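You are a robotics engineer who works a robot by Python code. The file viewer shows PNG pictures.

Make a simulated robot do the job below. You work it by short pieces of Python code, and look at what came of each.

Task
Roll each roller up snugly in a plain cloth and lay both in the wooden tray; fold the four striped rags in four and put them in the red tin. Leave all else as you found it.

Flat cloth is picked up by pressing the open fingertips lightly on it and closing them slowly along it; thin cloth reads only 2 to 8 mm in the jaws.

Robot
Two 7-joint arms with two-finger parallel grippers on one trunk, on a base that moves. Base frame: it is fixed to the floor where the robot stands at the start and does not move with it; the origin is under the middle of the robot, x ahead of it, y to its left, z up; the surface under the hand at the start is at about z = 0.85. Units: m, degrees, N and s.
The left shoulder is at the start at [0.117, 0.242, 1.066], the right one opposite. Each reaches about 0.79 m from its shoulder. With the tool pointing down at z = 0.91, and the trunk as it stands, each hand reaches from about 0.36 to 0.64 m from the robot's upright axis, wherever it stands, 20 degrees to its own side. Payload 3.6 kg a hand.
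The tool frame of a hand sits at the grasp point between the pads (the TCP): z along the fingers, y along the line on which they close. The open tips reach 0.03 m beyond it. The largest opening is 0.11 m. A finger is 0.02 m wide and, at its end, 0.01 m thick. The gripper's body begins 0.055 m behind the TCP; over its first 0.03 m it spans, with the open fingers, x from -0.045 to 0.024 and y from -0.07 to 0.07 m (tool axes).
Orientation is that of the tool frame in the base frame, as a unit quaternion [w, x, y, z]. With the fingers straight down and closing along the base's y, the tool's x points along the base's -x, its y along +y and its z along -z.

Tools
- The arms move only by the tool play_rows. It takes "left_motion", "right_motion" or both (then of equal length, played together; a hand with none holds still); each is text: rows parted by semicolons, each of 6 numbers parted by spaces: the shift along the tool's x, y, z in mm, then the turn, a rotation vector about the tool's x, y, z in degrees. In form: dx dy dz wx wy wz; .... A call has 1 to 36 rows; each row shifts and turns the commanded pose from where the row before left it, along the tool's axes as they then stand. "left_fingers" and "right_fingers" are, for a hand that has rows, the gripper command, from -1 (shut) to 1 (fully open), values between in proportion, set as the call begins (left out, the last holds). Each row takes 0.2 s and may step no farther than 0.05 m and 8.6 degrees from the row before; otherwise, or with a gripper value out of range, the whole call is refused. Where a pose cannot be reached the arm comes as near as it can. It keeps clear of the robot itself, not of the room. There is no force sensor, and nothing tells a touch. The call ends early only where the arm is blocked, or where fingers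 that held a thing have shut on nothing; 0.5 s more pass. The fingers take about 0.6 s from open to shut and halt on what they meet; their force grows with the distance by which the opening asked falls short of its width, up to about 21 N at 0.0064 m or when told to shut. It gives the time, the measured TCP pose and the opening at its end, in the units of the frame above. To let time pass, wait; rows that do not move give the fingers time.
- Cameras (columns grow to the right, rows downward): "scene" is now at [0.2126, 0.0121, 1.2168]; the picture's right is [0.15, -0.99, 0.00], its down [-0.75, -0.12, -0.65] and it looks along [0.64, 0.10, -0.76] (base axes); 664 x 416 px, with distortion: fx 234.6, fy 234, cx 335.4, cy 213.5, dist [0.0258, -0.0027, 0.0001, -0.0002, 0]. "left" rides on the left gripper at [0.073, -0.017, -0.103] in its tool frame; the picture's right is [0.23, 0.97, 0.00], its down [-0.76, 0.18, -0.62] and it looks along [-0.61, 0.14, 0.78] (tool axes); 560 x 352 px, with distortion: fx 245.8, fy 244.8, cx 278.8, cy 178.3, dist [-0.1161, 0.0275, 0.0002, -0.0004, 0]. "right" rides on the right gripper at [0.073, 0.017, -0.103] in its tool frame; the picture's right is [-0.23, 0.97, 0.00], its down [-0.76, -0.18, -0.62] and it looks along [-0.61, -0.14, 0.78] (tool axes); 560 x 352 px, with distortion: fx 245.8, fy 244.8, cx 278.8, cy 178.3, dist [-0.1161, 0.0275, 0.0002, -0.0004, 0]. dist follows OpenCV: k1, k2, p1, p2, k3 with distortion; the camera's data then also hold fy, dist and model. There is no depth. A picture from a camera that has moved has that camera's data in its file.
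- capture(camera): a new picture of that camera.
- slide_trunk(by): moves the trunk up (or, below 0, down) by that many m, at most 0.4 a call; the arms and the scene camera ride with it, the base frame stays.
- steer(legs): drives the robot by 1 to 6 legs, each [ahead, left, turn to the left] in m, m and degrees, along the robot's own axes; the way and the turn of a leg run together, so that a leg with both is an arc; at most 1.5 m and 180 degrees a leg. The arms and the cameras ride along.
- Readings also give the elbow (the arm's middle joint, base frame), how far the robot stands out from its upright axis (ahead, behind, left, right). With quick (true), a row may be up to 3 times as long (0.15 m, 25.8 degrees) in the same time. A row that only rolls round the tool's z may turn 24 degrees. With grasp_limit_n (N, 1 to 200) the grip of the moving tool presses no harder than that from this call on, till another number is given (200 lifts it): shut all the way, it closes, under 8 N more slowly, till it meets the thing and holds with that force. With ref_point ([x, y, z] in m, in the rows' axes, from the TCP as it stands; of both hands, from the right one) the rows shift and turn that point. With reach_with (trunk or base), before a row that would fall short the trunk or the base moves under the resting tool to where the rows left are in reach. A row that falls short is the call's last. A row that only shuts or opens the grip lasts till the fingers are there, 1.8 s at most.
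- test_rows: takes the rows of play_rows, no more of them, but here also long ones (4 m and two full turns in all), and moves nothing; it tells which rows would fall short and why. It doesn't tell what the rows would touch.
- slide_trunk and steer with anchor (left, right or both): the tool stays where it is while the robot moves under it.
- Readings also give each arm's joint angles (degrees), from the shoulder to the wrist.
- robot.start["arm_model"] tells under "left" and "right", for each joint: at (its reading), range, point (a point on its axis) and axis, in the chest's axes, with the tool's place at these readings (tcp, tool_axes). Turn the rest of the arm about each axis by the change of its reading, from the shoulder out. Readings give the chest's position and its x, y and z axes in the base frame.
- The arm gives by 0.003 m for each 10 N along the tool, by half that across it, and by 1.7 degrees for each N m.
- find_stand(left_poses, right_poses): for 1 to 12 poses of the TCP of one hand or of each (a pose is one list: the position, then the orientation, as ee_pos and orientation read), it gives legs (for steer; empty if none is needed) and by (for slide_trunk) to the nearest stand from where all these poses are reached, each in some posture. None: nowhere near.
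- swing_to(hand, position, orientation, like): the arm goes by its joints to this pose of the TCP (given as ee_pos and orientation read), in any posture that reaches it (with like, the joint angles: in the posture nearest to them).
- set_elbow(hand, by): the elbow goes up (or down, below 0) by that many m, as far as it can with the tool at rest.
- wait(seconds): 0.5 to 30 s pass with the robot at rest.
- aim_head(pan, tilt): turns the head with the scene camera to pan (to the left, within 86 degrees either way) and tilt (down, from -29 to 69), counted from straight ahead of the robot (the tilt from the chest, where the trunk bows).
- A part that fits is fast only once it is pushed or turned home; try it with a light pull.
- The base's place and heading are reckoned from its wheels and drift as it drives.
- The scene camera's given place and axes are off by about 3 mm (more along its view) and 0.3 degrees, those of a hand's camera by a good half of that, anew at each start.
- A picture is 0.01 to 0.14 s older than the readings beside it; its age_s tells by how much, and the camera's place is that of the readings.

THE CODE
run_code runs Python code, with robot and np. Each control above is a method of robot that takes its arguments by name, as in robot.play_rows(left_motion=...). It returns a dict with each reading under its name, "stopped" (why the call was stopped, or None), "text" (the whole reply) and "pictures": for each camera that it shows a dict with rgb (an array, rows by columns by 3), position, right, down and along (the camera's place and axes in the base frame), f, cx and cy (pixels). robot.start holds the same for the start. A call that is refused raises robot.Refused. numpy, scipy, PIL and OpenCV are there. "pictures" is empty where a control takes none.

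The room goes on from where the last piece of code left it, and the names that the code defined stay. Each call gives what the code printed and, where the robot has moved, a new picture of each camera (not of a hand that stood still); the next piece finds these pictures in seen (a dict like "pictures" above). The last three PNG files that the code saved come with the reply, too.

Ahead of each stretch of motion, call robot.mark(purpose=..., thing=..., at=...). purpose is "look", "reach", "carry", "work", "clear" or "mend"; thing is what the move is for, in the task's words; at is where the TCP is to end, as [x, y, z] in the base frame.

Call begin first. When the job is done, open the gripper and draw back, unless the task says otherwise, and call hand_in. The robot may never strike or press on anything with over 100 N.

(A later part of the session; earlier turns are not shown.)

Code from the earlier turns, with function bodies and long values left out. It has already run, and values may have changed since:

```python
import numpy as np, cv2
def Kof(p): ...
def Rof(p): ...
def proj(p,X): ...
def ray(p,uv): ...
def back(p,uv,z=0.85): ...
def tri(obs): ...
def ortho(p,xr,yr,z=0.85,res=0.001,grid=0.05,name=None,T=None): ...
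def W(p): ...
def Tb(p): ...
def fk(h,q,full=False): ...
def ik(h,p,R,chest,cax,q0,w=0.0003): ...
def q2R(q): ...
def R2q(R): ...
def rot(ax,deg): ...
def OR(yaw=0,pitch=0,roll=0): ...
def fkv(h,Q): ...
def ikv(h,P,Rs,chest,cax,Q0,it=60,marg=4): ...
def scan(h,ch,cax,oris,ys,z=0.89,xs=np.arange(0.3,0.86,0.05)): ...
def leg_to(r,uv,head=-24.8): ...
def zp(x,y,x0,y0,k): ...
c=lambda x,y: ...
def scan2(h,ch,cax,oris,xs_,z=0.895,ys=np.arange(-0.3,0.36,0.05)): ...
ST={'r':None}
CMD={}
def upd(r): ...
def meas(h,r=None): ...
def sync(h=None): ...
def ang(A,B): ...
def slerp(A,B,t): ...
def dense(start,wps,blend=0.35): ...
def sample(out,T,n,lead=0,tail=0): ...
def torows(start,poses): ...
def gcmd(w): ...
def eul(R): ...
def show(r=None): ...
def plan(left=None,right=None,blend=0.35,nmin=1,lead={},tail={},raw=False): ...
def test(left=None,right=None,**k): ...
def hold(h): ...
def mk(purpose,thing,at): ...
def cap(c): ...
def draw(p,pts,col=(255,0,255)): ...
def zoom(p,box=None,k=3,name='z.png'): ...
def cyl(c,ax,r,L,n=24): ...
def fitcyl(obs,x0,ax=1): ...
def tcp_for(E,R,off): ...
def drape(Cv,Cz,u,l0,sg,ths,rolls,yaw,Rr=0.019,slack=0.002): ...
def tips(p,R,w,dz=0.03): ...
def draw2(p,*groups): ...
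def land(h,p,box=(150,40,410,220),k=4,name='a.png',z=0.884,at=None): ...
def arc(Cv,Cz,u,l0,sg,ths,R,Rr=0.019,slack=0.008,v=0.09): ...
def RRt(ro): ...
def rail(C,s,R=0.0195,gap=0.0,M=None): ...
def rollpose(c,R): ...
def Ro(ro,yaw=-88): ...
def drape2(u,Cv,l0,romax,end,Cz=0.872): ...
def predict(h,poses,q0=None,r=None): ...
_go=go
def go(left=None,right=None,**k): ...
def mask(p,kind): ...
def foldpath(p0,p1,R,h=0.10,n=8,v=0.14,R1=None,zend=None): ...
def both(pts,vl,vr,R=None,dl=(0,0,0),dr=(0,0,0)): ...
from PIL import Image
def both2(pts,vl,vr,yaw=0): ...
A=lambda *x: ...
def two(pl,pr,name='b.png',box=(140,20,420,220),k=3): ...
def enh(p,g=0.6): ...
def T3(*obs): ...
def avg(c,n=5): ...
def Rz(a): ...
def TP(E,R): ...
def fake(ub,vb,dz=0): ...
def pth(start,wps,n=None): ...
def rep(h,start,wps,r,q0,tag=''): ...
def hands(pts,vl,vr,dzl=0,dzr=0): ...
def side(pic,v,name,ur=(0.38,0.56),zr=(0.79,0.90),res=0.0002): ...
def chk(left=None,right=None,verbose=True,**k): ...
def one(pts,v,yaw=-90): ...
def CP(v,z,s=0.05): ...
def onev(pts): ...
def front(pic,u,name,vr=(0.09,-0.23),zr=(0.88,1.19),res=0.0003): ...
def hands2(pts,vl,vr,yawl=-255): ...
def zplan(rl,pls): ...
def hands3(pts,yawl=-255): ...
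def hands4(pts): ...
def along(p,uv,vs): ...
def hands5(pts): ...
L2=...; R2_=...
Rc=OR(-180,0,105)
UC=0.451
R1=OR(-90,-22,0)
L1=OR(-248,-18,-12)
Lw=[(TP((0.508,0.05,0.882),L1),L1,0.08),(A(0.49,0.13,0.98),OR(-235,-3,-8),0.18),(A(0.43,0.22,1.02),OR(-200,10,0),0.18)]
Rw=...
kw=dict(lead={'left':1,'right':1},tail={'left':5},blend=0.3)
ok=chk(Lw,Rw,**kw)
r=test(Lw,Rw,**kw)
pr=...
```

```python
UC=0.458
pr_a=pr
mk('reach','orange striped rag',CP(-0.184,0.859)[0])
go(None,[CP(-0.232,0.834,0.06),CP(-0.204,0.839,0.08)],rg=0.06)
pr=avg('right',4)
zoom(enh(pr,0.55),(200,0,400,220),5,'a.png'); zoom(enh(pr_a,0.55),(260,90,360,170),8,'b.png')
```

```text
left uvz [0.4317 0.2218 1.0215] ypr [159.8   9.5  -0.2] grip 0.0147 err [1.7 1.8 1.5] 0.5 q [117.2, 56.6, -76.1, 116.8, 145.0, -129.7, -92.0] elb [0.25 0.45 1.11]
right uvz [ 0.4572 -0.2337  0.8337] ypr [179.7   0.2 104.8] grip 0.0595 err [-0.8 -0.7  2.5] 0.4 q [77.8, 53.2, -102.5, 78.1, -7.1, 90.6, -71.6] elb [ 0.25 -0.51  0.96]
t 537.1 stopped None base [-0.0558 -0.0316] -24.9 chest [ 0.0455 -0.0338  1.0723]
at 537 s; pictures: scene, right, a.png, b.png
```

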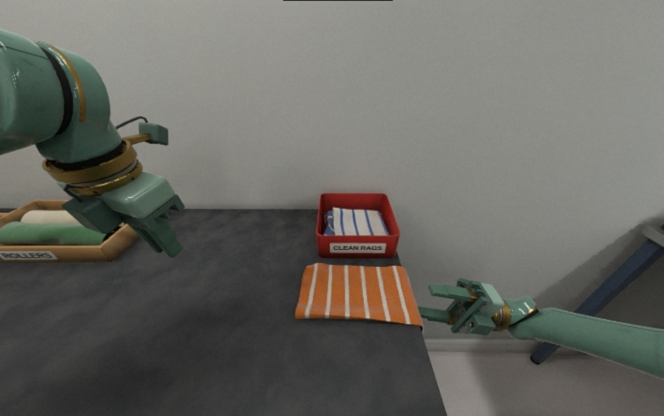

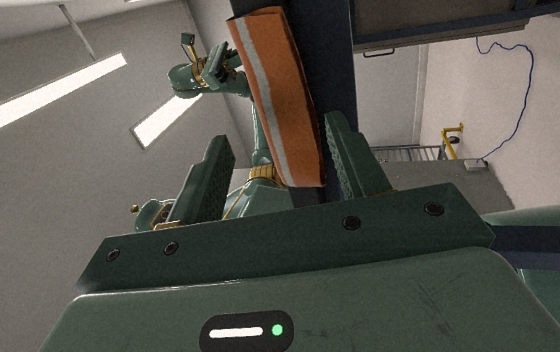

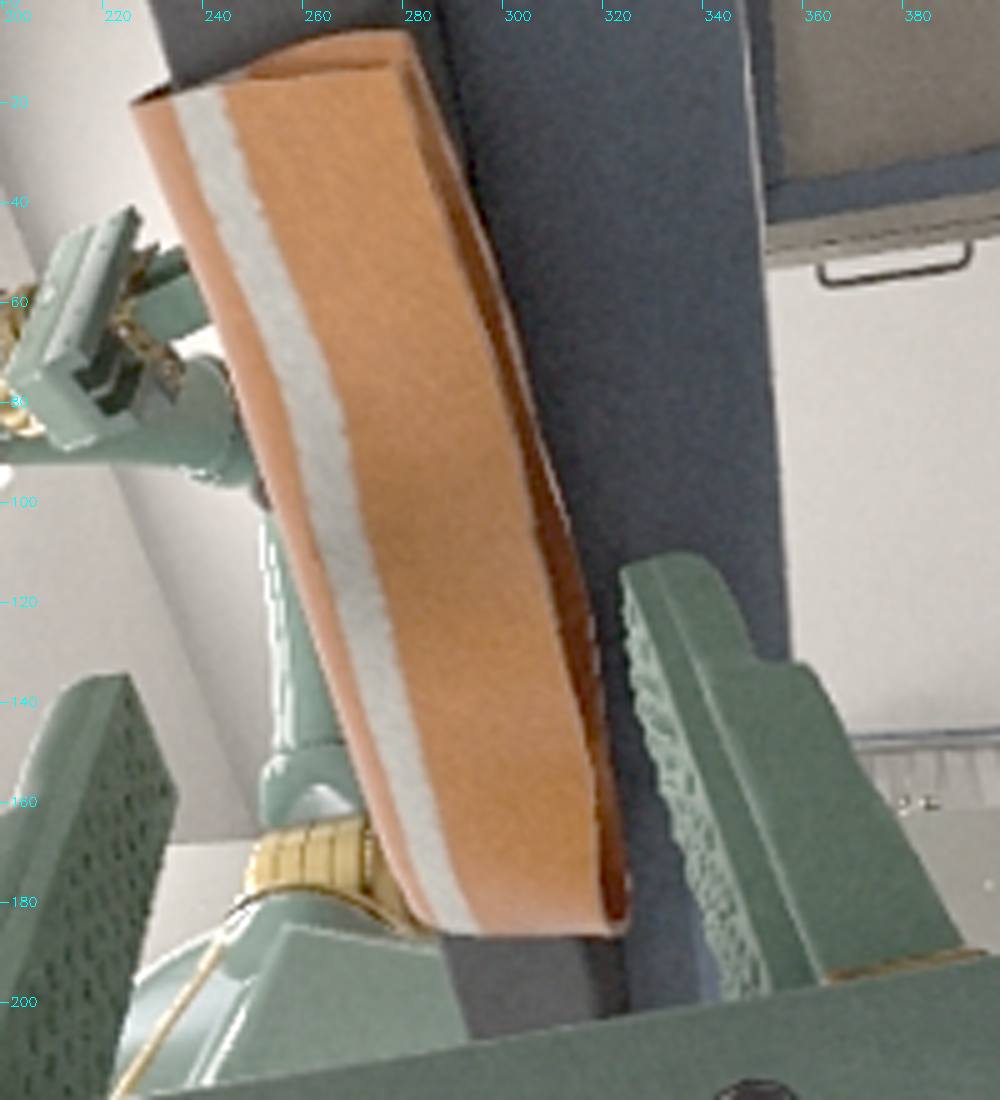

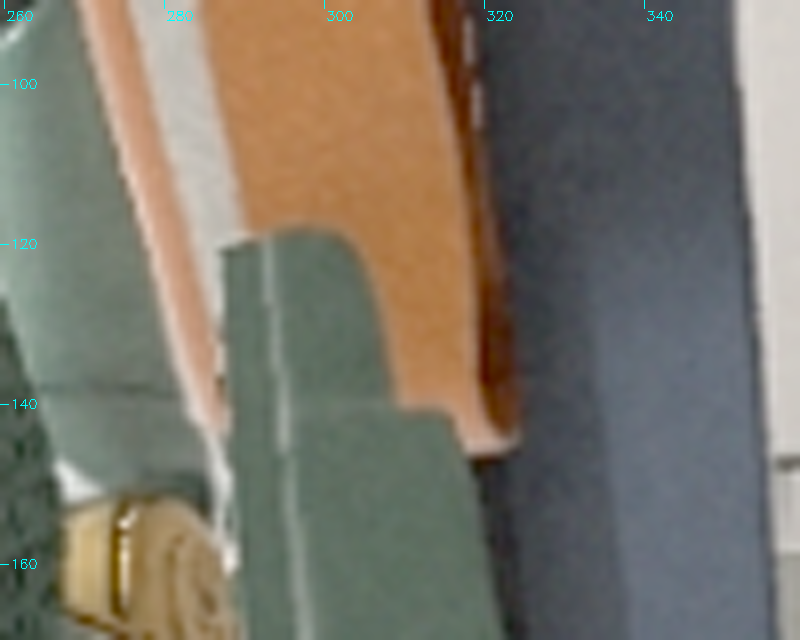

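```python
import inspect
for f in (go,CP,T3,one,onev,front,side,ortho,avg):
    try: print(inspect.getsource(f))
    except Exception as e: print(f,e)
print(T3((pr_a,(323.5,145)),(pr,(324.5,186))))
print(CMD)
pnow=avg('right',4)
zoom(pnow,(140,0,560,352),2,'a.png')
ps=avg('scene',4)
zoom(ps,(300,100,664,416),3,'b.png')
```

```text
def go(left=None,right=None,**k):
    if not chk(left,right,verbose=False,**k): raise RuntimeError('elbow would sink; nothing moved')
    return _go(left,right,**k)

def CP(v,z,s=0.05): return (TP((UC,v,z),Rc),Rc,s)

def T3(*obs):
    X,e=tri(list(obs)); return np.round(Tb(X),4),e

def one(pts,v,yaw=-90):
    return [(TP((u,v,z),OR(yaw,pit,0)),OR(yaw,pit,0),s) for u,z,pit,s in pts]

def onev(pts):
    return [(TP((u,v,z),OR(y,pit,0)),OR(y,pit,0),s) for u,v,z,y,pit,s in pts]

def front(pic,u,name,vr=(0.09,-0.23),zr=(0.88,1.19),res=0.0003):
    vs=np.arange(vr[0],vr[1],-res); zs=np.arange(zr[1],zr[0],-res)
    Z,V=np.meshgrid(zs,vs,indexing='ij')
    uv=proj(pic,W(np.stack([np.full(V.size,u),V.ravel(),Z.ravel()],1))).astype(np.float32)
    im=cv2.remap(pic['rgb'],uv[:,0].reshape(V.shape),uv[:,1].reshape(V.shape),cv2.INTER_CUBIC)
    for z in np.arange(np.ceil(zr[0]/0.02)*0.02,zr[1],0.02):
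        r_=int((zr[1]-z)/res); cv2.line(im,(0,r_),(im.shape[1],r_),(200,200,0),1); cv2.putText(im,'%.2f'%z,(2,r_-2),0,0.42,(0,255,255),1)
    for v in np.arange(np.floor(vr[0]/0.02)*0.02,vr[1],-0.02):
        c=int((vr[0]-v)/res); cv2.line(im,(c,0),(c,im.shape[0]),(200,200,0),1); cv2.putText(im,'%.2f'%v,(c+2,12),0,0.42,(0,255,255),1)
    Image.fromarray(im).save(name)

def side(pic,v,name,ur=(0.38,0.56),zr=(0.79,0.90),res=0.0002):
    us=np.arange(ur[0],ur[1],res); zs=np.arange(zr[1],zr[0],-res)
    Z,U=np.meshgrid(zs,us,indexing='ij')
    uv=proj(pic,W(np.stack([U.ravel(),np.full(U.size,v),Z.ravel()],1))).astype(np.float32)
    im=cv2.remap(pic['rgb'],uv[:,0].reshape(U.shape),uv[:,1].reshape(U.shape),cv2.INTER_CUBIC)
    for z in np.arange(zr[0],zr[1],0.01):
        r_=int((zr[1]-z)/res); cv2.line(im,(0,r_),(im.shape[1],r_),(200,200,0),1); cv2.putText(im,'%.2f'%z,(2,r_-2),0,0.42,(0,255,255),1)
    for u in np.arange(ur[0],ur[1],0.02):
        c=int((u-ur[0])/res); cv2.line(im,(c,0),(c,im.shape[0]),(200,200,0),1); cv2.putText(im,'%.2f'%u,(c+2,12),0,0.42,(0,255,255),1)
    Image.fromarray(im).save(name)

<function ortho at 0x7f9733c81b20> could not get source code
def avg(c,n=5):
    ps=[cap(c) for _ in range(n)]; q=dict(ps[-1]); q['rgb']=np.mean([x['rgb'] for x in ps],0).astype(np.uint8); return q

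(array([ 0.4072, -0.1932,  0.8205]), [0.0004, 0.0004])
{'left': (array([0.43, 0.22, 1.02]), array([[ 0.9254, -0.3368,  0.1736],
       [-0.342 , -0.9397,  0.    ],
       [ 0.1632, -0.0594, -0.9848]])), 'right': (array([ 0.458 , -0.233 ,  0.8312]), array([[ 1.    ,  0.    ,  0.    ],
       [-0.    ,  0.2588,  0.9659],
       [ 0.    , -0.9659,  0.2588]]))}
at 537 s; pictures: a.png, b.png
```

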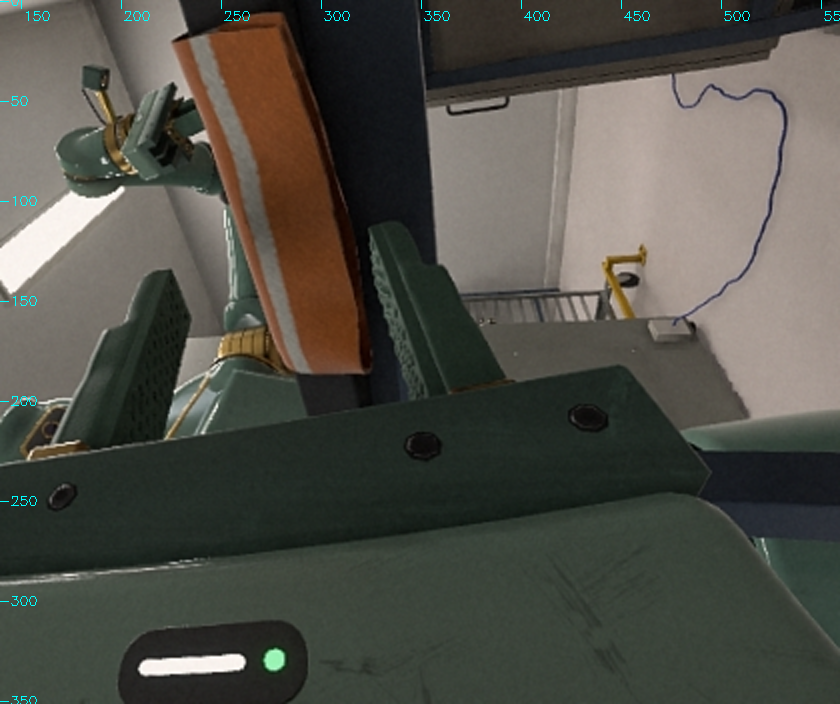

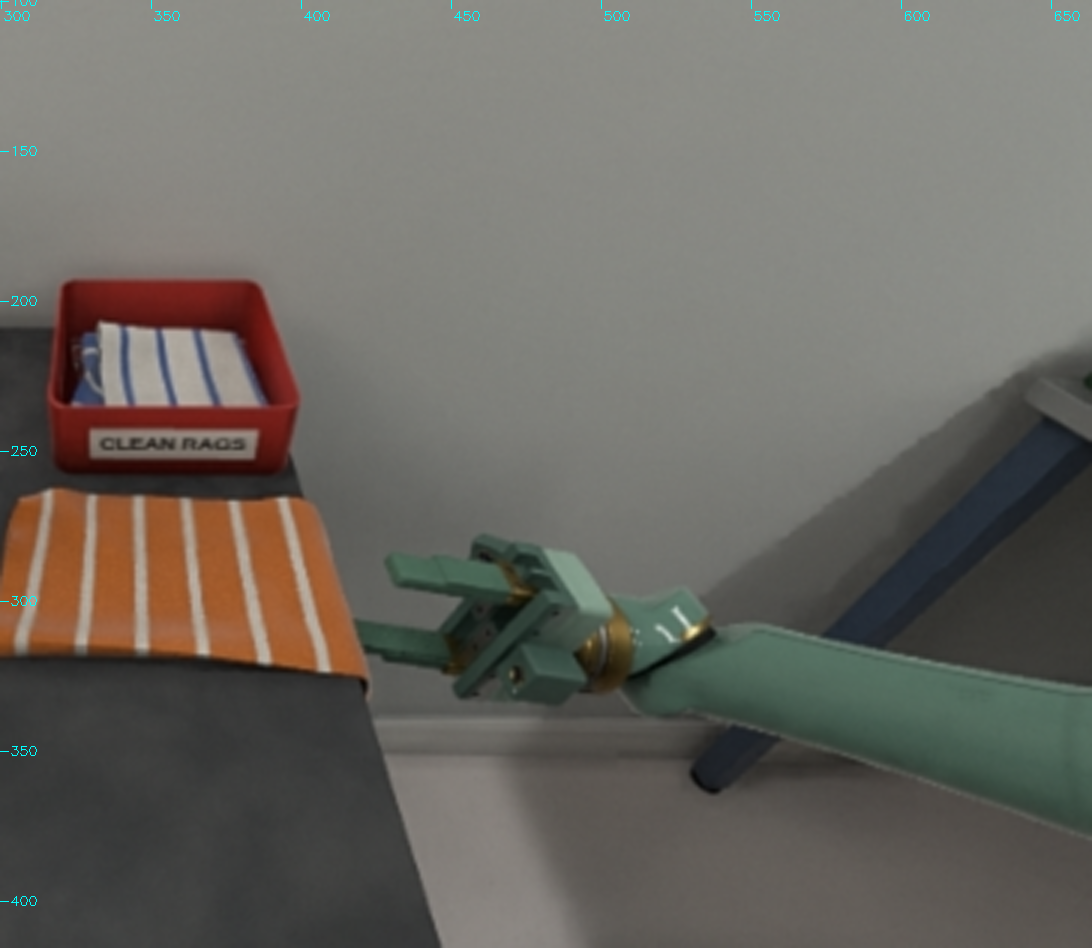

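```python
zoom(pnow,(250,0,380,200),5,'a.png')
def hitv(p,uv,v):
    o=Tb(A(*p['position'])) if not isinstance(p['position'],np.ndarray) else Tb(p['position'])
    d=ray(p,uv)
    if isinstance(d,tuple): d=d[-1]
    q=Tb(np.array(p['position'])+d)-o
    return o+q*(v-o[1])/q[1]
for uv in [(324,184),(321,150),(316,120),(311,95),(303,65),(293,35),(282,7),(325,115)]:
    print(uv,[np.round(hitv(pnow,uv,v)[[0,2]],4) for v in (-0.183,-0.188,-0.193,-0.198)])
print(ST['r'].keys())
print(ST['r']['text'][:1500])
```

```text
Traceback (most recent call last):
  File "code257", line 9, in <module>
    print(uv,[np.round(hitv(pnow,uv,v)[[0,2]],4) for v in (-0.183,-0.188,-0.193,-0.198)])
                       ~~~~^^^^^^^^^^^
  File "code257", line 7, in hitv
    return o+q*(v-o[1])/q[1]
                        ~^^^
IndexError: index 1 is out of bounds for axis 0 with size 1
at 537 s; pictures: a.png
```

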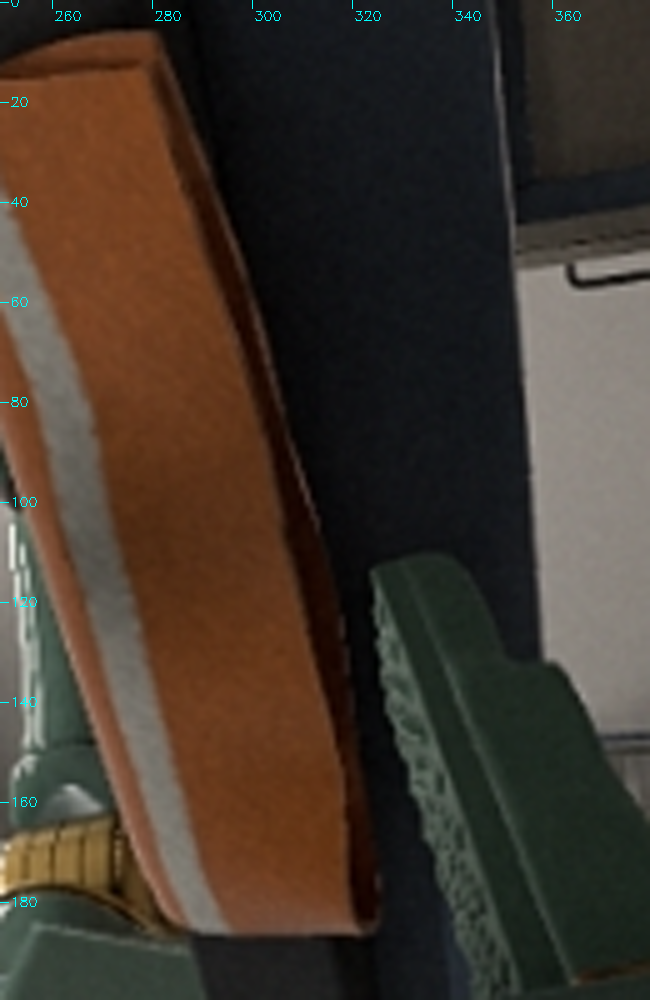

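```python
def hitv(p,uv,v):
    o=np.ravel(Tb(np.array(p['position'])))
    d=np.ravel(ray(p,uv))
    q=np.ravel(Tb(np.array(p['position'])+d))-o
    return o+q*(v-o[1])/q[1]
for uv in [(325,184),(322,150),(317,120),(311,97),(302,65),(293,35),(282,7),(324,114)]:
    print(uv,[np.round(hitv(pnow,uv,v)[[0,2]],4) for v in (-0.183,-0.188,-0.193,-0.198)])
print(Tb(np.array(pnow['position'])))
print(ST['r']['text'][:1500])
```

```text
(325, 184) [array([0.4002, 0.8217]), array([0.4046, 0.8207]), array([0.409 , 0.8196]), array([0.4134, 0.8185])]
(322, 150) [array([0.4324, 0.82  ]), array([0.4357, 0.819 ]), array([0.439, 0.818]), array([0.4423, 0.817 ])]
(317, 120) [array([0.4561, 0.8202]), array([0.4586, 0.8192]), array([0.4611, 0.8182]), array([0.4636, 0.8171])]
(311, 97) [array([0.4722, 0.8216]), array([0.4741, 0.8205]), array([0.4761, 0.8194]), array([0.478 , 0.8184])]
(302, 65) [array([0.4922, 0.8236]), array([0.4935, 0.8224]), array([0.4947, 0.8213]), array([0.496 , 0.8201])]
(293, 35) [array([0.509 , 0.8254]), array([0.5097, 0.8242]), array([0.5104, 0.823 ]), array([0.511 , 0.8218])]
(282, 7) [array([0.5237, 0.8283]), array([0.5238, 0.827 ]), array([0.524 , 0.8257]), array([0.5242, 0.8244])]
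(324, 114) [array([0.4599, 0.8151]), array([0.4623, 0.8143]), array([0.4646, 0.8134]), array([0.467 , 0.8126])]
[ 0.5285 -0.3286  0.7904]
t: 537.1
left_ee_pos: [0.4849, 0.0203, 1.0215]
left_orientation: [0.005, 0.921, -0.381, 0.083]
left_grip_width: 0.0147
left_joint angles: [117.2, 56.6, -76.1, 116.8, 145.0, -129.7, -92.0]
left_elbow: [0.42, 0.305, 1.1129]
right_ee_pos: [0.317, -0.4039, 0.8337]
right_orientation: [0.774, -0.595, 0.134, -0.169]
right_grip_width: 0.0595
right_joint angles: [77.8, 53.2, -102.5, 78.1, -7.1, 90.6, -71.6]
right_elbow: [0.011, -0.5649, 0.9639]
right joints allow a turn about the tool's z of: [270.0, -130.0]
trunk travel left (down, up): [-0.186, 0.577]
robot x, y, heading: [-0.0639, -0.0053, -24.9]
stands out: [0.61, 0.32, 0.56, 0.54]
chest position: [0.0271, -0.0498, 1.0723]
chest axes: [[0.8744, -0.4037, -0.269], [0.4192, 0.9079, 0.0], [0.2442, -0.1128, 0.9631]]
head pan, tilt: [-0.1, 35.0]
at 537 s; pictures: none, as the robot has not moved
```

```python
mk('reach','orange striped rag',(UC,-0.214,0.851))
rows=[(-0.195,0.8395),(-0.188,0.840),(-0.1868,0.8415),(-0.1868,0.846),(-0.1913,0.8505),(-0.1963,0.8535),(-0.2028,0.859)]
r=go(None,[CP(v,z)[:2] for v,z in rows],raw=True,quiet=True)
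p1=avg('right',2)
zoom(p1,(180,0,420,220),4,'a.png')
print(Tb(A(*ST['r']['right_ee_pos'])),ST['r']['right_grip_width'],ST['r']['stopped'])
```

```text
[ 0.4574 -0.232   0.853 ] 0.0595 None
at 539 s; pictures: scene, right, a.png
```

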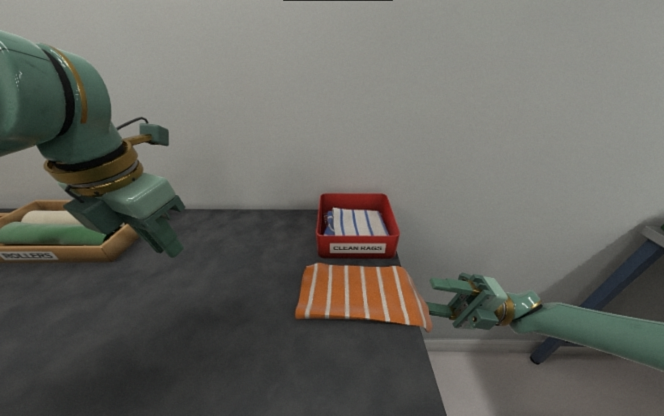

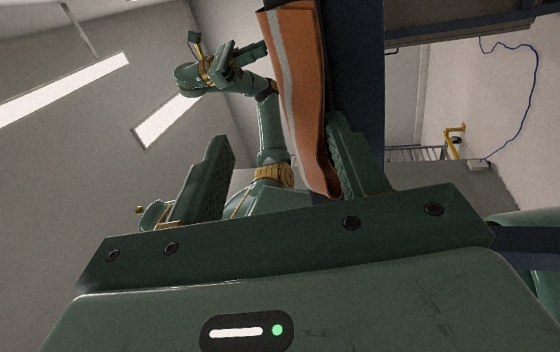

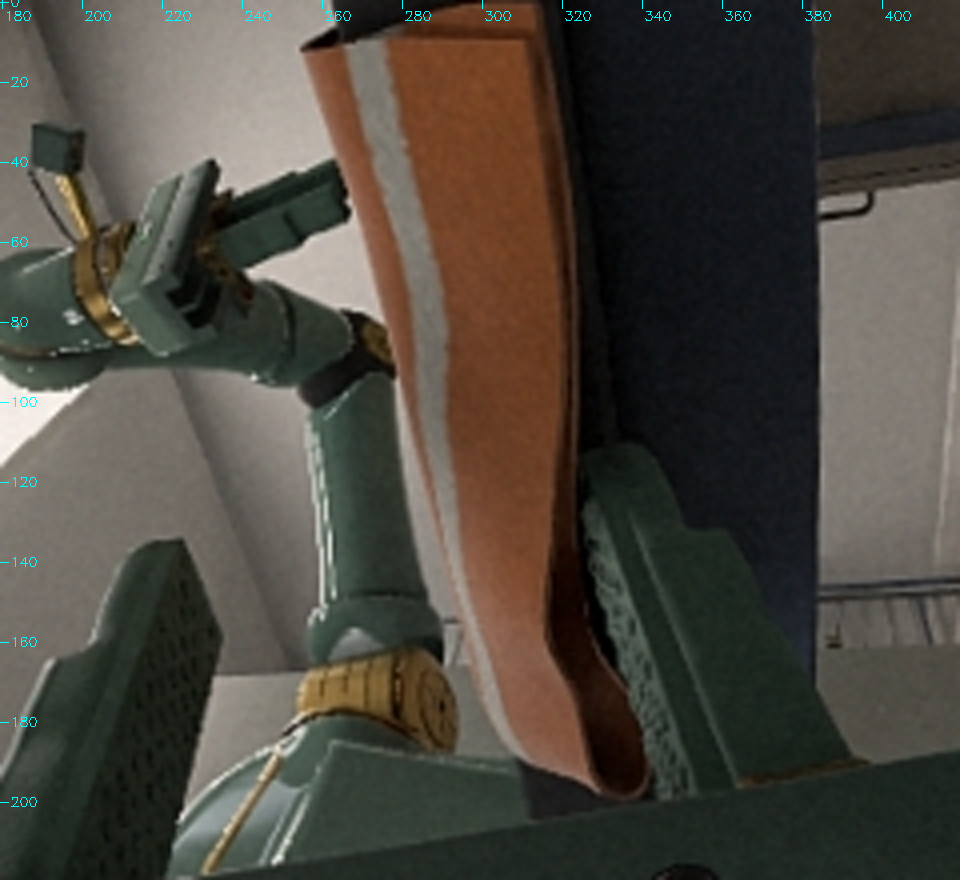

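```python
from scipy.spatial.transform import Rotation as Rot
def Rq(q): return Rot.from_quat([q[1],q[2],q[3],q[0]]).as_matrix()
def overlay(p,box,k,name):
    st=ST['r']; P=A(*st['right_ee_pos']); R=Rq(st['right_orientation']); w=st['right_grip_width']
    im=cv2.resize(p['rgb'][box[1]:box[3],box[0]:box[2]],None,fx=k,fy=k,interpolation=cv2.INTER_CUBIC)
    for sy in (1,-1):
        for z in (0.03,0.02,0.01,0.0):
            for x in (-0.01,0.01):
                uv=np.ravel(proj(p,(P+R@A(x,sy*w/2,z))[None]))
                c=(int((uv[0]-box[0]+0.5)*k),int((uv[1]-box[1]+0.5)*k))
                cv2.circle(im,c,2,(255,255,0) if x>0 else (0,255,255),-1)
    Image.fromarray(im).save(name)
p1=avg('right',5)
overlay(p1,(270,60,390,210),7,'a.png')
```

```text
at 539 s; pictures: a.png
```

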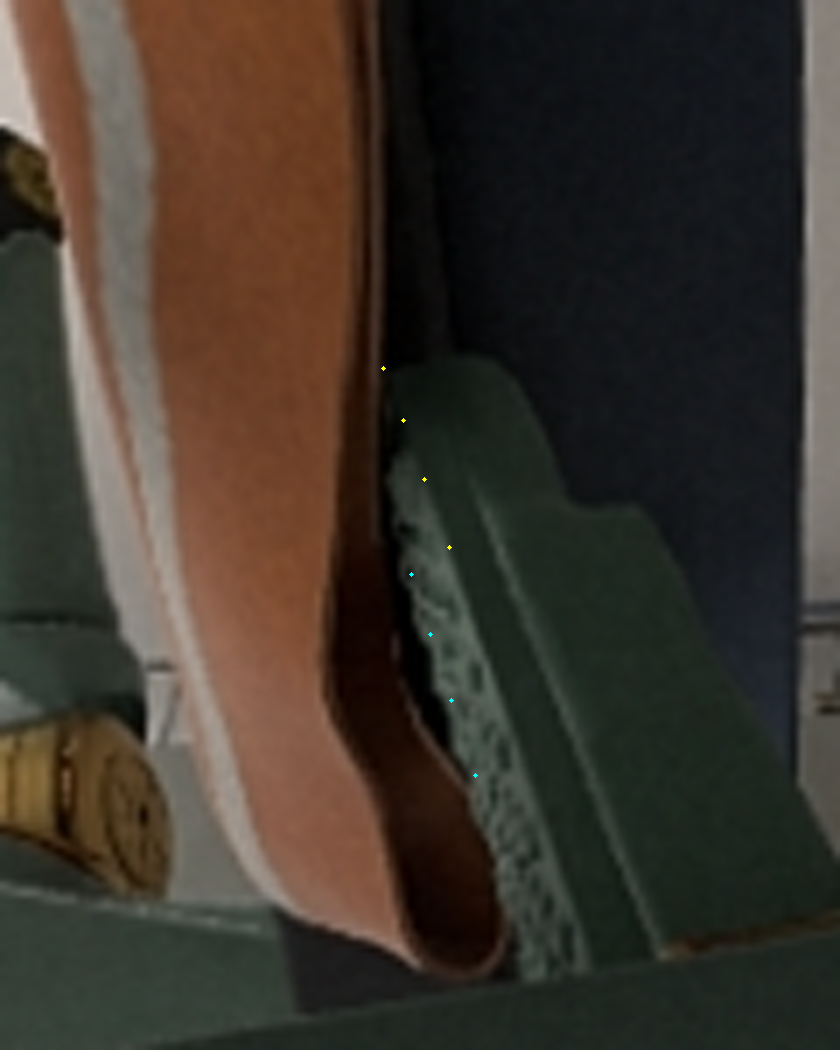

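```python
rows=[(-0.2025,0.859),(-0.202,0.8588),(-0.2005,0.8585),(-0.196,0.8585),(-0.190,0.8585),(-0.1852,0.8585)]
r=go(None,[CP(v,z)[:2] for v,z in rows],raw=True,quiet=True,rg=0.015,grasp_limit_n=20)
p1=avg('right',4)
overlay(p1,(220,0,380,210),5,'a.png')
ps=avg('scene',4)
zoom(ps,(280,230,520,360),4,'b.png')
print(Tb(A(*ST['r']['right_ee_pos'])),ST['r']['right_grip_width'],ST['r']['stopped'])
```

```text
[ 0.457  -0.2146  0.8521] 0.015 None
at 541 s; pictures: scene, right, a.png, b.png
```

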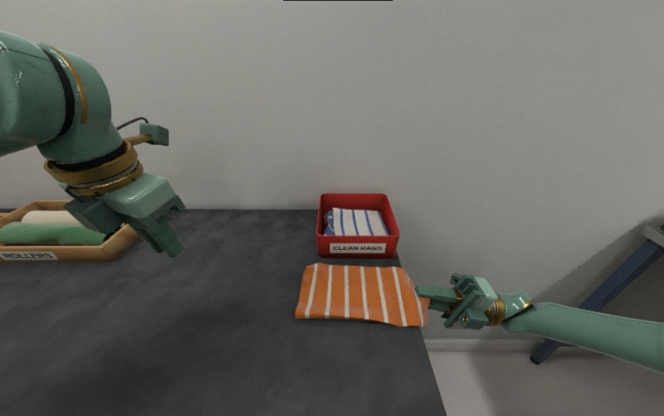

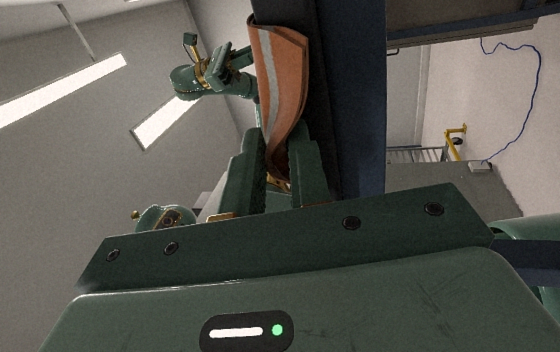

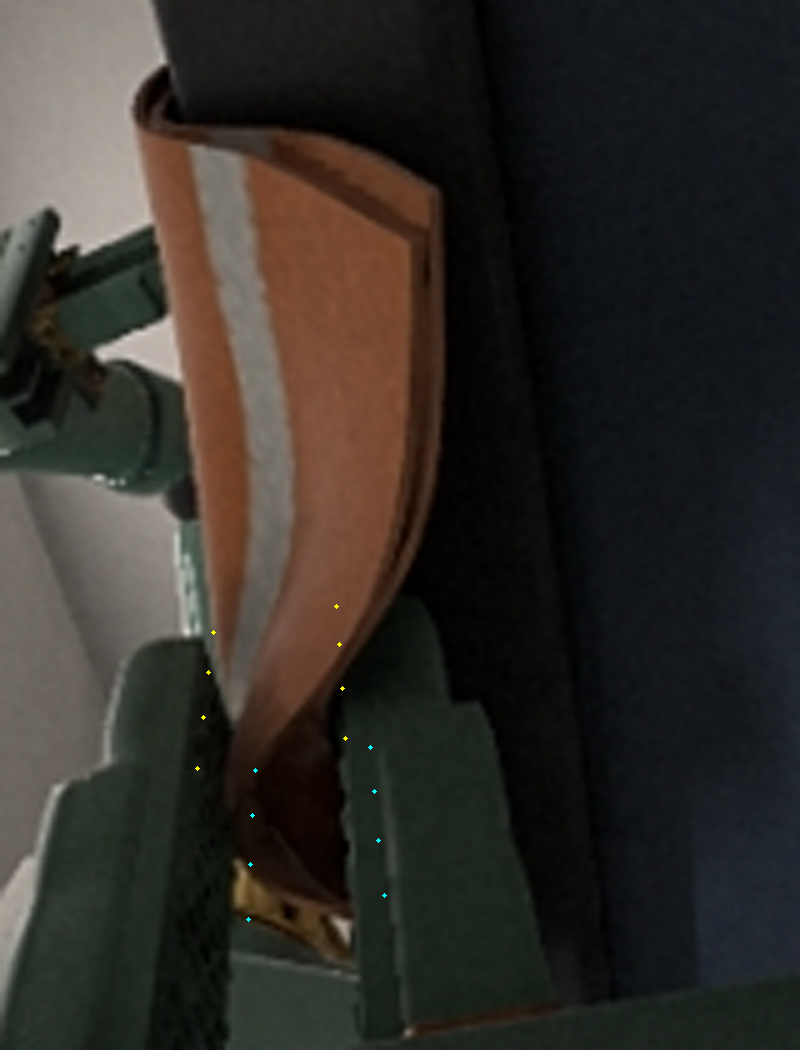

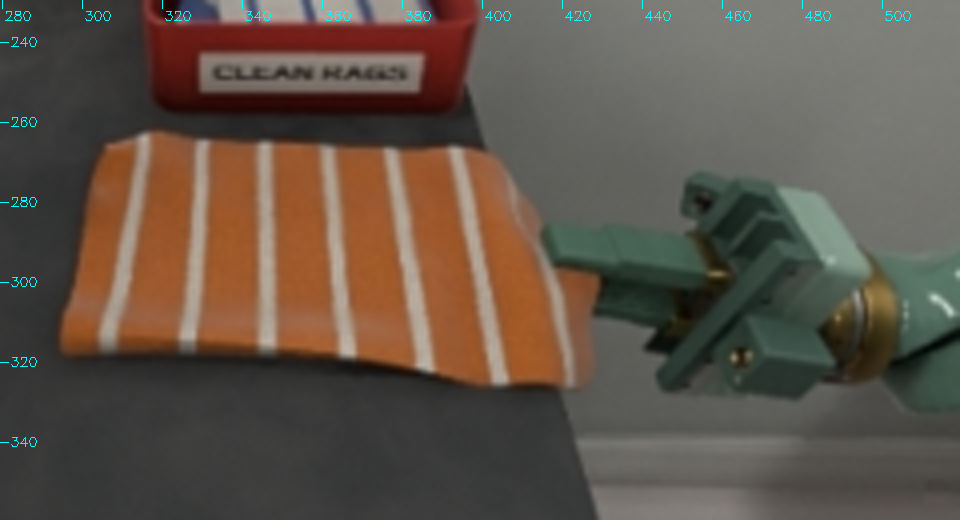

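```python
r=go(None,[CP(-0.1835,0.860,0.02)],rg=0.0,grasp_limit_n=200,nmin=2,quiet=True)
print(ST['r']['right_grip_width'],ST['r']['stopped'])
p1=avg('right',4)
overlay(p1,(220,0,380,210),5,'a.png')
ps=avg('scene',4)
zoom(ps,(280,230,520,360),4,'b.png')
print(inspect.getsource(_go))
```

```text
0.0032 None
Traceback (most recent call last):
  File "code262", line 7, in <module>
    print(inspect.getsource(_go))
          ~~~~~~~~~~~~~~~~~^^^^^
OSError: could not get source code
at 542 s; pictures: scene, right, a.png, b.png
```

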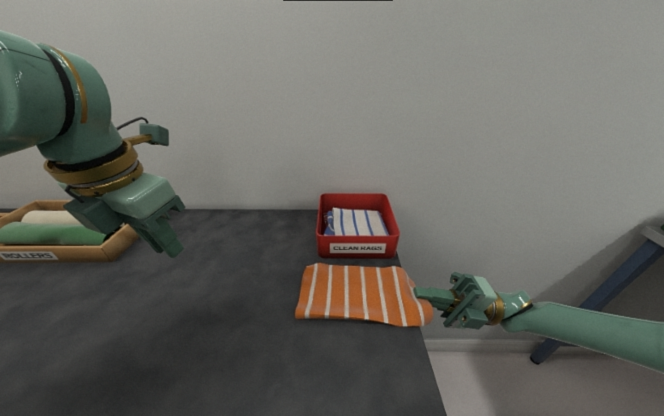

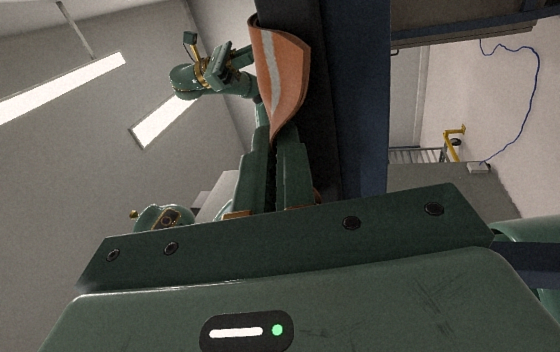

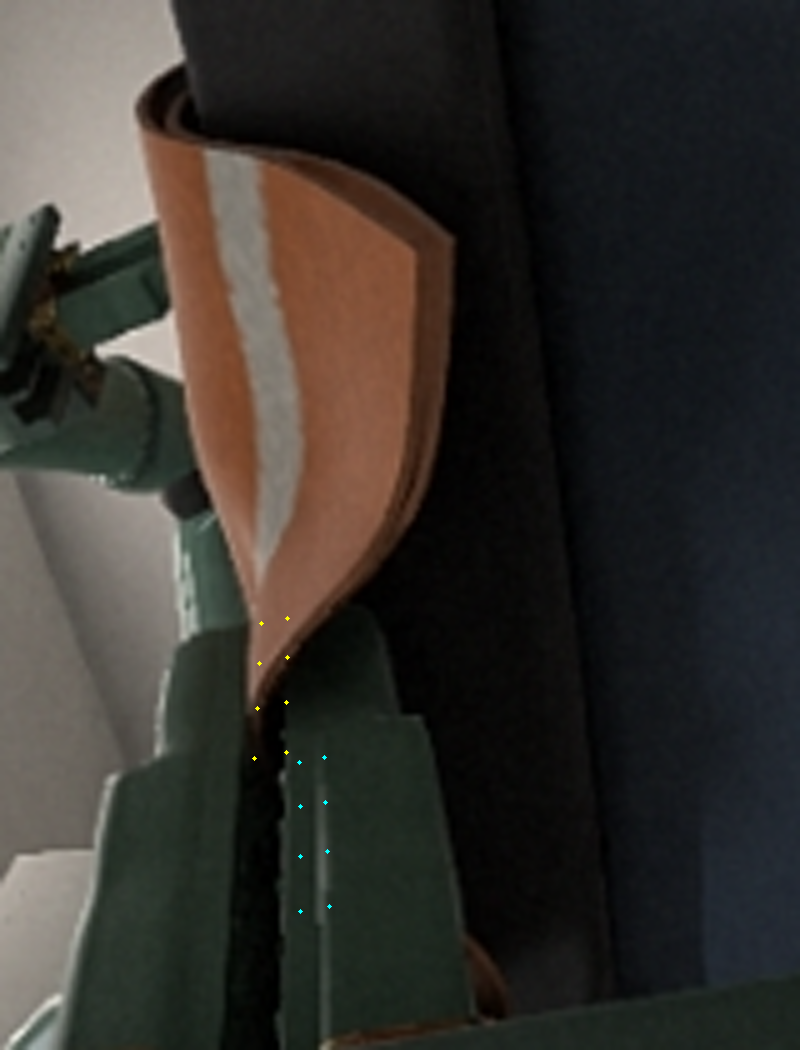

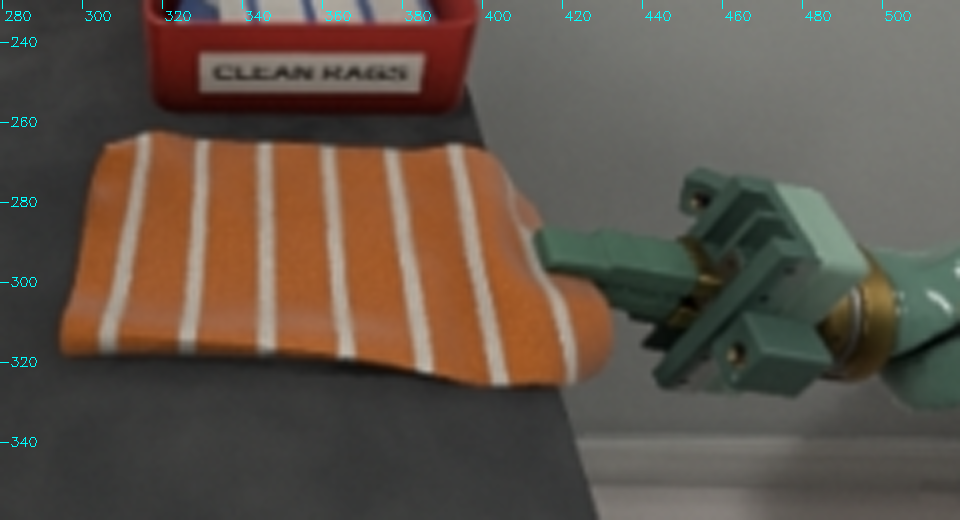

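```python
mk('carry','orange striped rag',(0.49,-0.078,1.15))
def WP(tip,R,s): return (TP(tip,R),R,s)
path=[WP((UC,-0.182,0.888),OR(-180,0,88),0.06),WP((UC,-0.16,0.945),OR(-180,0,60),0.10),WP((UC,-0.108,1.04),OR(-178,0,28),0.12),WP((0.458,-0.078,1.118),OR(-150,2,4),0.12),WP((0.49,-0.078,1.12),OR(-90,2,0),0.08)]
r=go(None,path,quiet=True)
print(Tb(A(*ST['r']['right_ee_pos'])),ST['r']['right_grip_width'],ST['r']['stopped'])
ps=avg('scene',4)
front(ps,0.49,'a.png',zr=(0.86,1.17))
pr=avg('right',3)
zoom(pr,(140,0,460,352),2,'b.png')
```

```text
[ 0.4902 -0.0769  1.1512] 0.0032 None
at 549 s; pictures: scene, right, a.png, b.png
```

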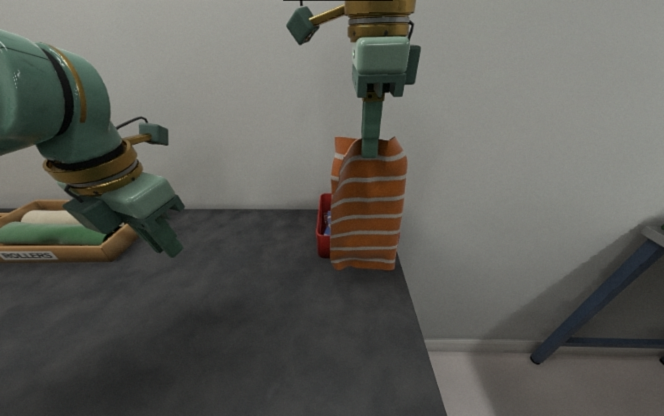

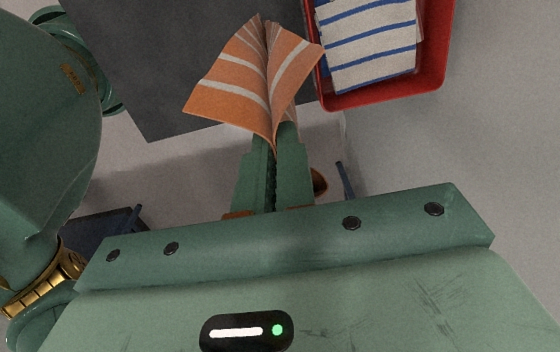

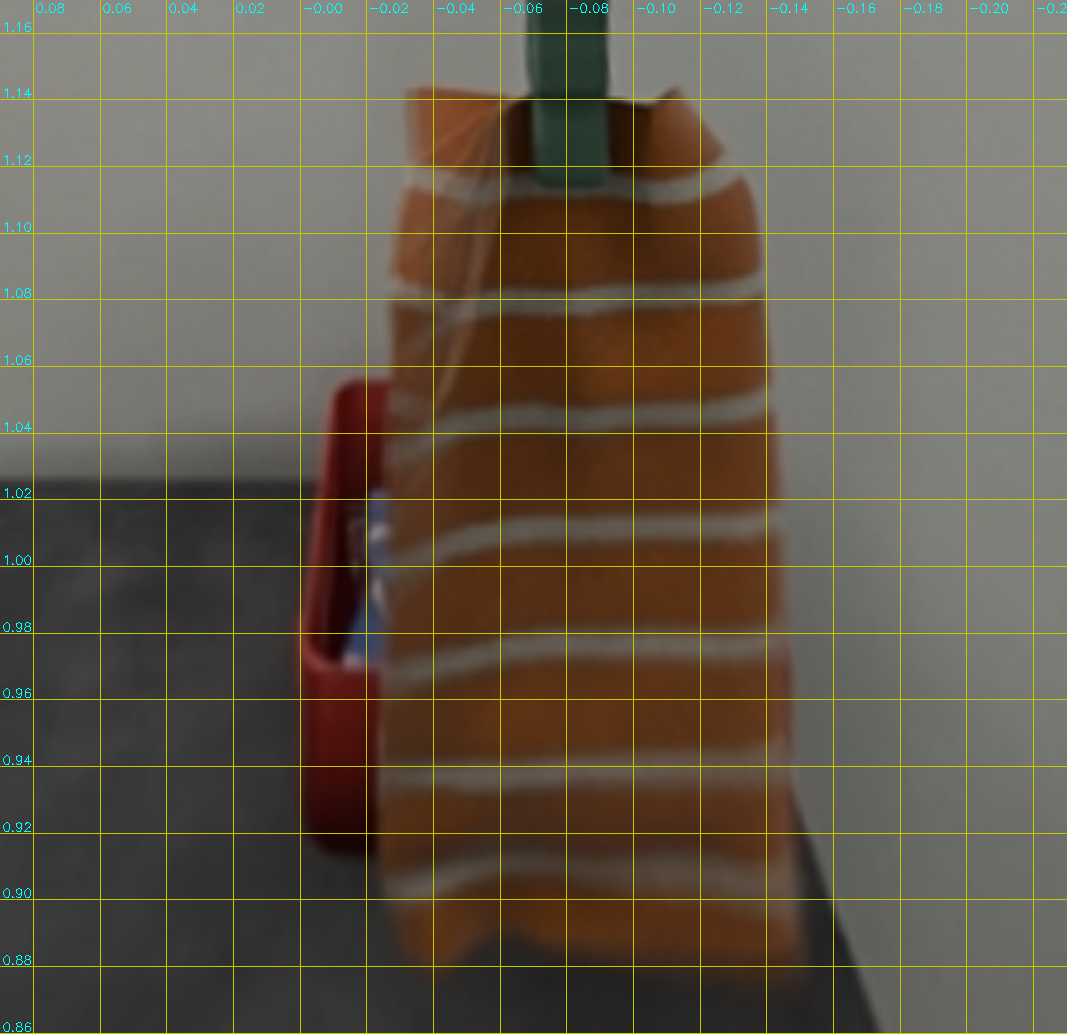

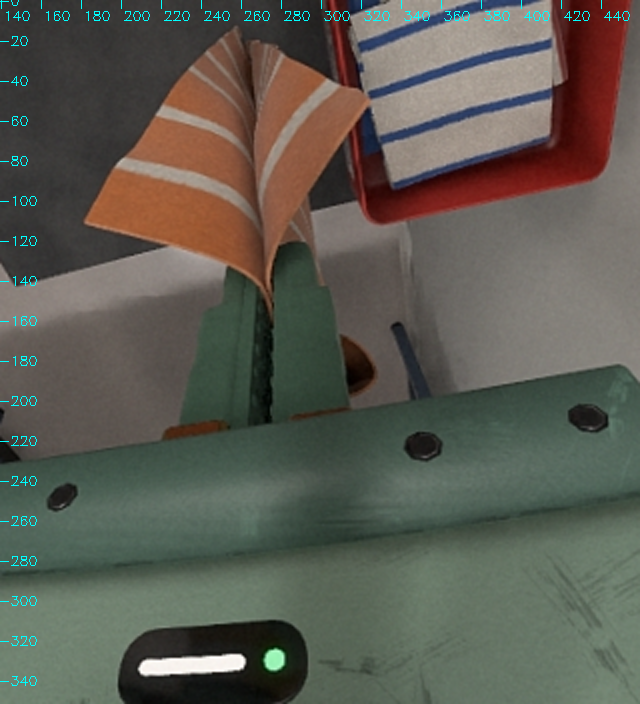

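```python
mk('carry','orange striped rag',(0.692,-0.080,1.055))
r=go(None,one([(0.53,1.117,3,0.08),(0.587,1.098,7,0.08),(0.652,1.058,15,0.07),(0.705,1.028,26,0.06)],-0.080),quiet=True)
print(Tb(A(*ST['r']['right_ee_pos'])),ST['r']['right_grip_width'],ST['r']['stopped'])
ps=avg('scene',4)
zoom(ps,(290,130,430,270),6,'a.png')
pr=avg('right',3)
zoom(pr,(100,0,460,260),3,'b.png')
ortho(pr,(0.52,0.76),(-0.20,0.04),z=0.895,res=0.0003,T=W,name='c.png',grid=0.02)
```

```text
[ 0.6923 -0.0801  1.0554] 0.0032 None
at 554 s; pictures: scene, right, a.png, b.png, c.png
```

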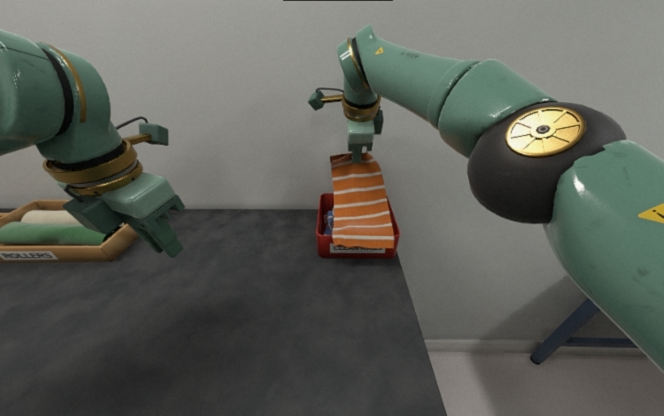

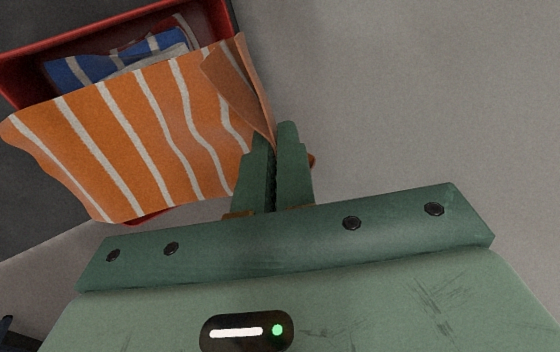

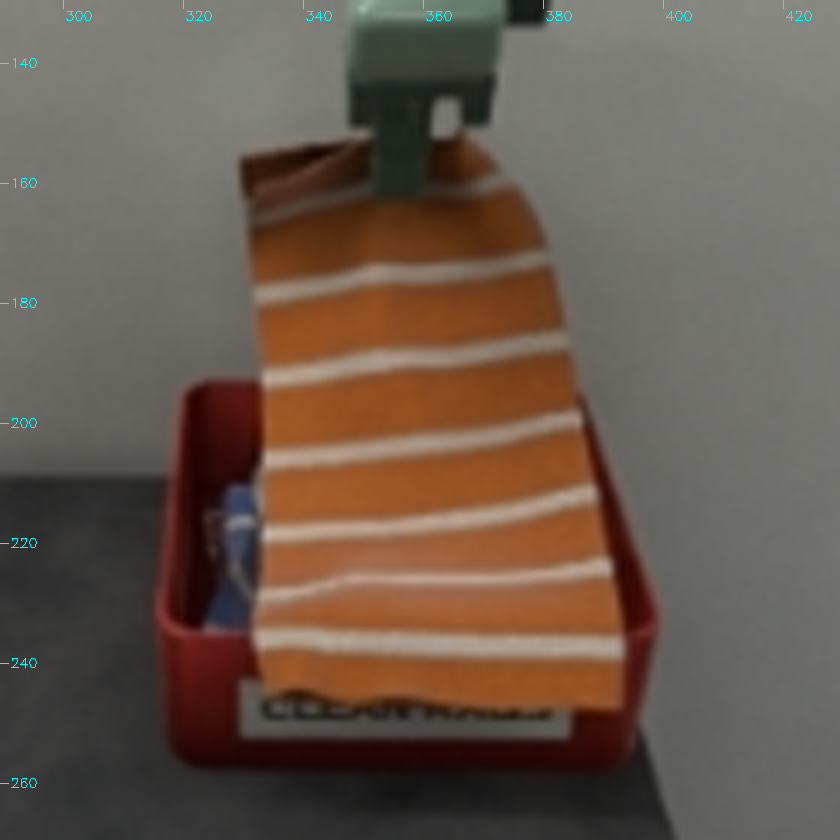

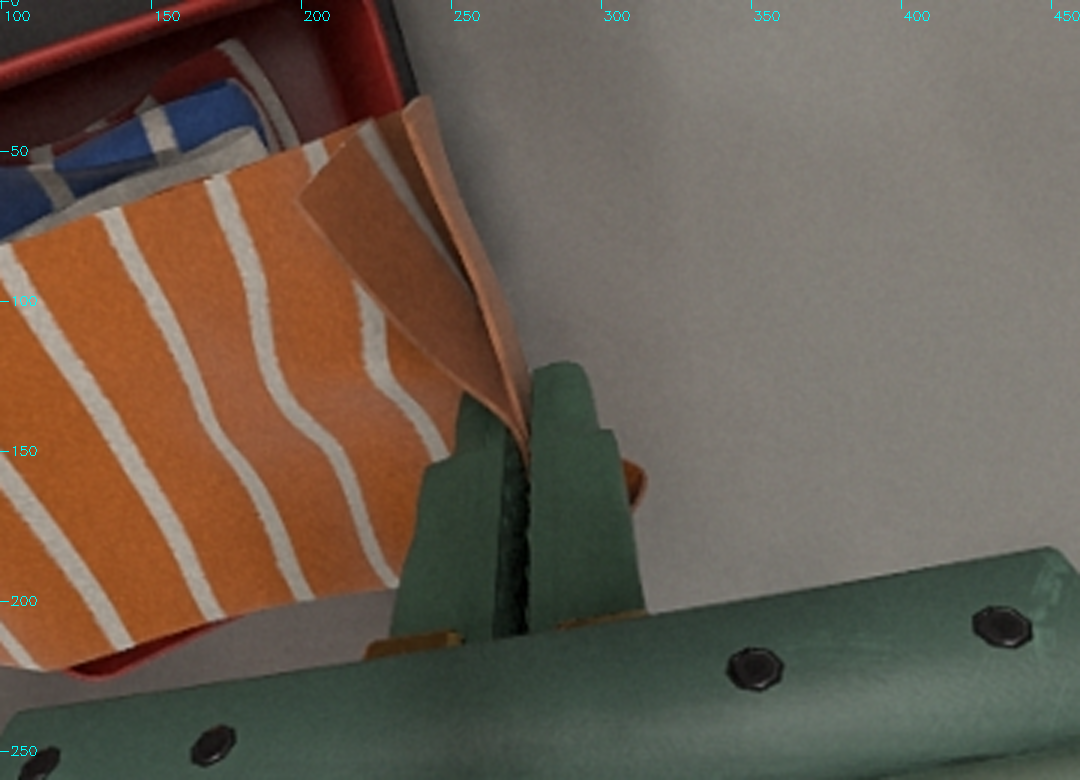

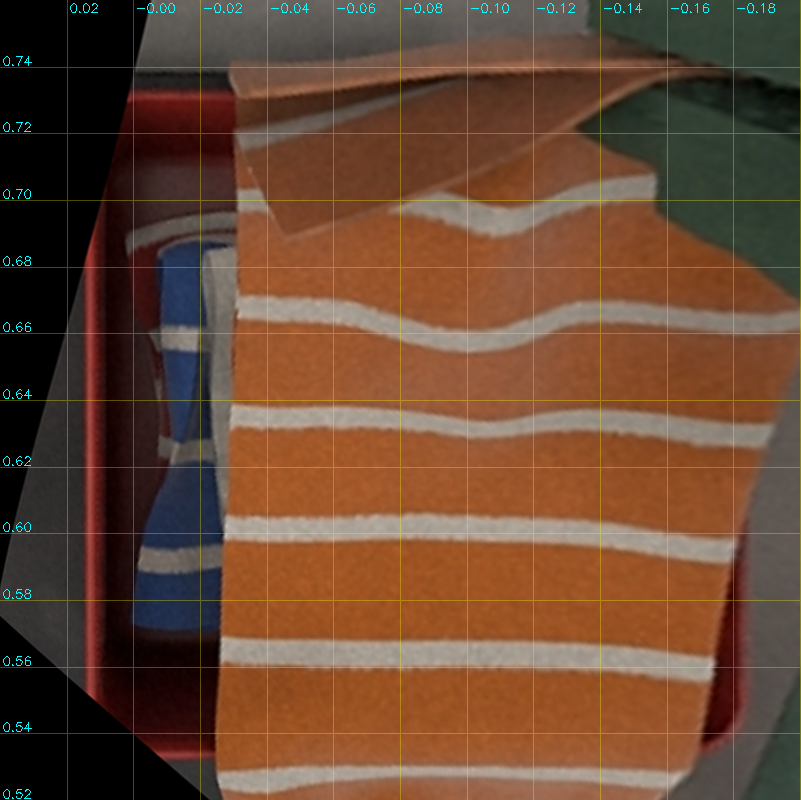

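```python
def hitz(p,uv,z):
    o=np.ravel(Tb(np.array(p['position'])))
    d=np.ravel(ray(p,uv))
    q=np.ravel(Tb(np.array(p['position'])+d))-o
    return np.round(o+q*(z-o[2])/q[2],4)
print('table back edge, scene',hitz(ps,(300,209.3),0.85),hitz(ps,(250,209.5),0.85))
print('table back edge, right',hitz(pr,(231,0),0.85),hitz(pr,(239,31),0.85))
zoom(pr,(0,0,280,240),4,'a.png')
# strip points
for nm,a,b in [('s7 left',(332,236),(8,117)),('s6 left',(332,229.5),(57,98)),('s5 left',(333.3,218.7),(100,82)),('s4 left',(333.3,206.3),(137,70)),('s3 left',(333,192.5),(172,58.5))]:
    print(nm,T3((ps,a),(pr,b)))
for pit,u,z in [(40,0.733,1.045),(40,0.733,1.06)]:
    R=OR(-90,pit,0); print(chk(None,[(TP((u,-0.08,z),R),R,0.05)],verbose=True))
```

```text
table back edge, scene [0.7502 0.0708 0.85  ] [0.7492 0.2184 0.85  ]
table back edge, right [0.7525 0.0003 0.85  ] [ 0.7513 -0.0316  0.85  ]
s7 left (array([ 0.5397, -0.0257,  0.9253]), [0.0015, 0.0015])
s6 left (array([ 0.5728, -0.026 ,  0.9158]), [0.0008, 0.0008])
s5 left (array([ 0.6085, -0.0276,  0.919 ]), [0.0017, 0.0017])
s4 left (array([ 0.64  , -0.0279,  0.9327]), [0.0014, 0.0014])
s3 left (array([ 0.6674, -0.027 ,  0.9548]), [0.0015, 0.0015])
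right 3 rows; elbow min z 1.181 end [ 0.35 -0.24  1.19] ik err 0.0000 margins [38. 17. 25. 30. 70. 82. 94.] q end [ 132.   -3. -122.   42.  -94.   70.  -65.]
True
right 4 rows; elbow min z 1.178 end [ 0.35 -0.23  1.2 ] ik err 0.0000 margins [37. 15. 25. 27. 71. 80. 91.] q end [ 133.   -4. -122.   39.  -93.   72.  -68.]
True
at 554 s; pictures: a.png
```

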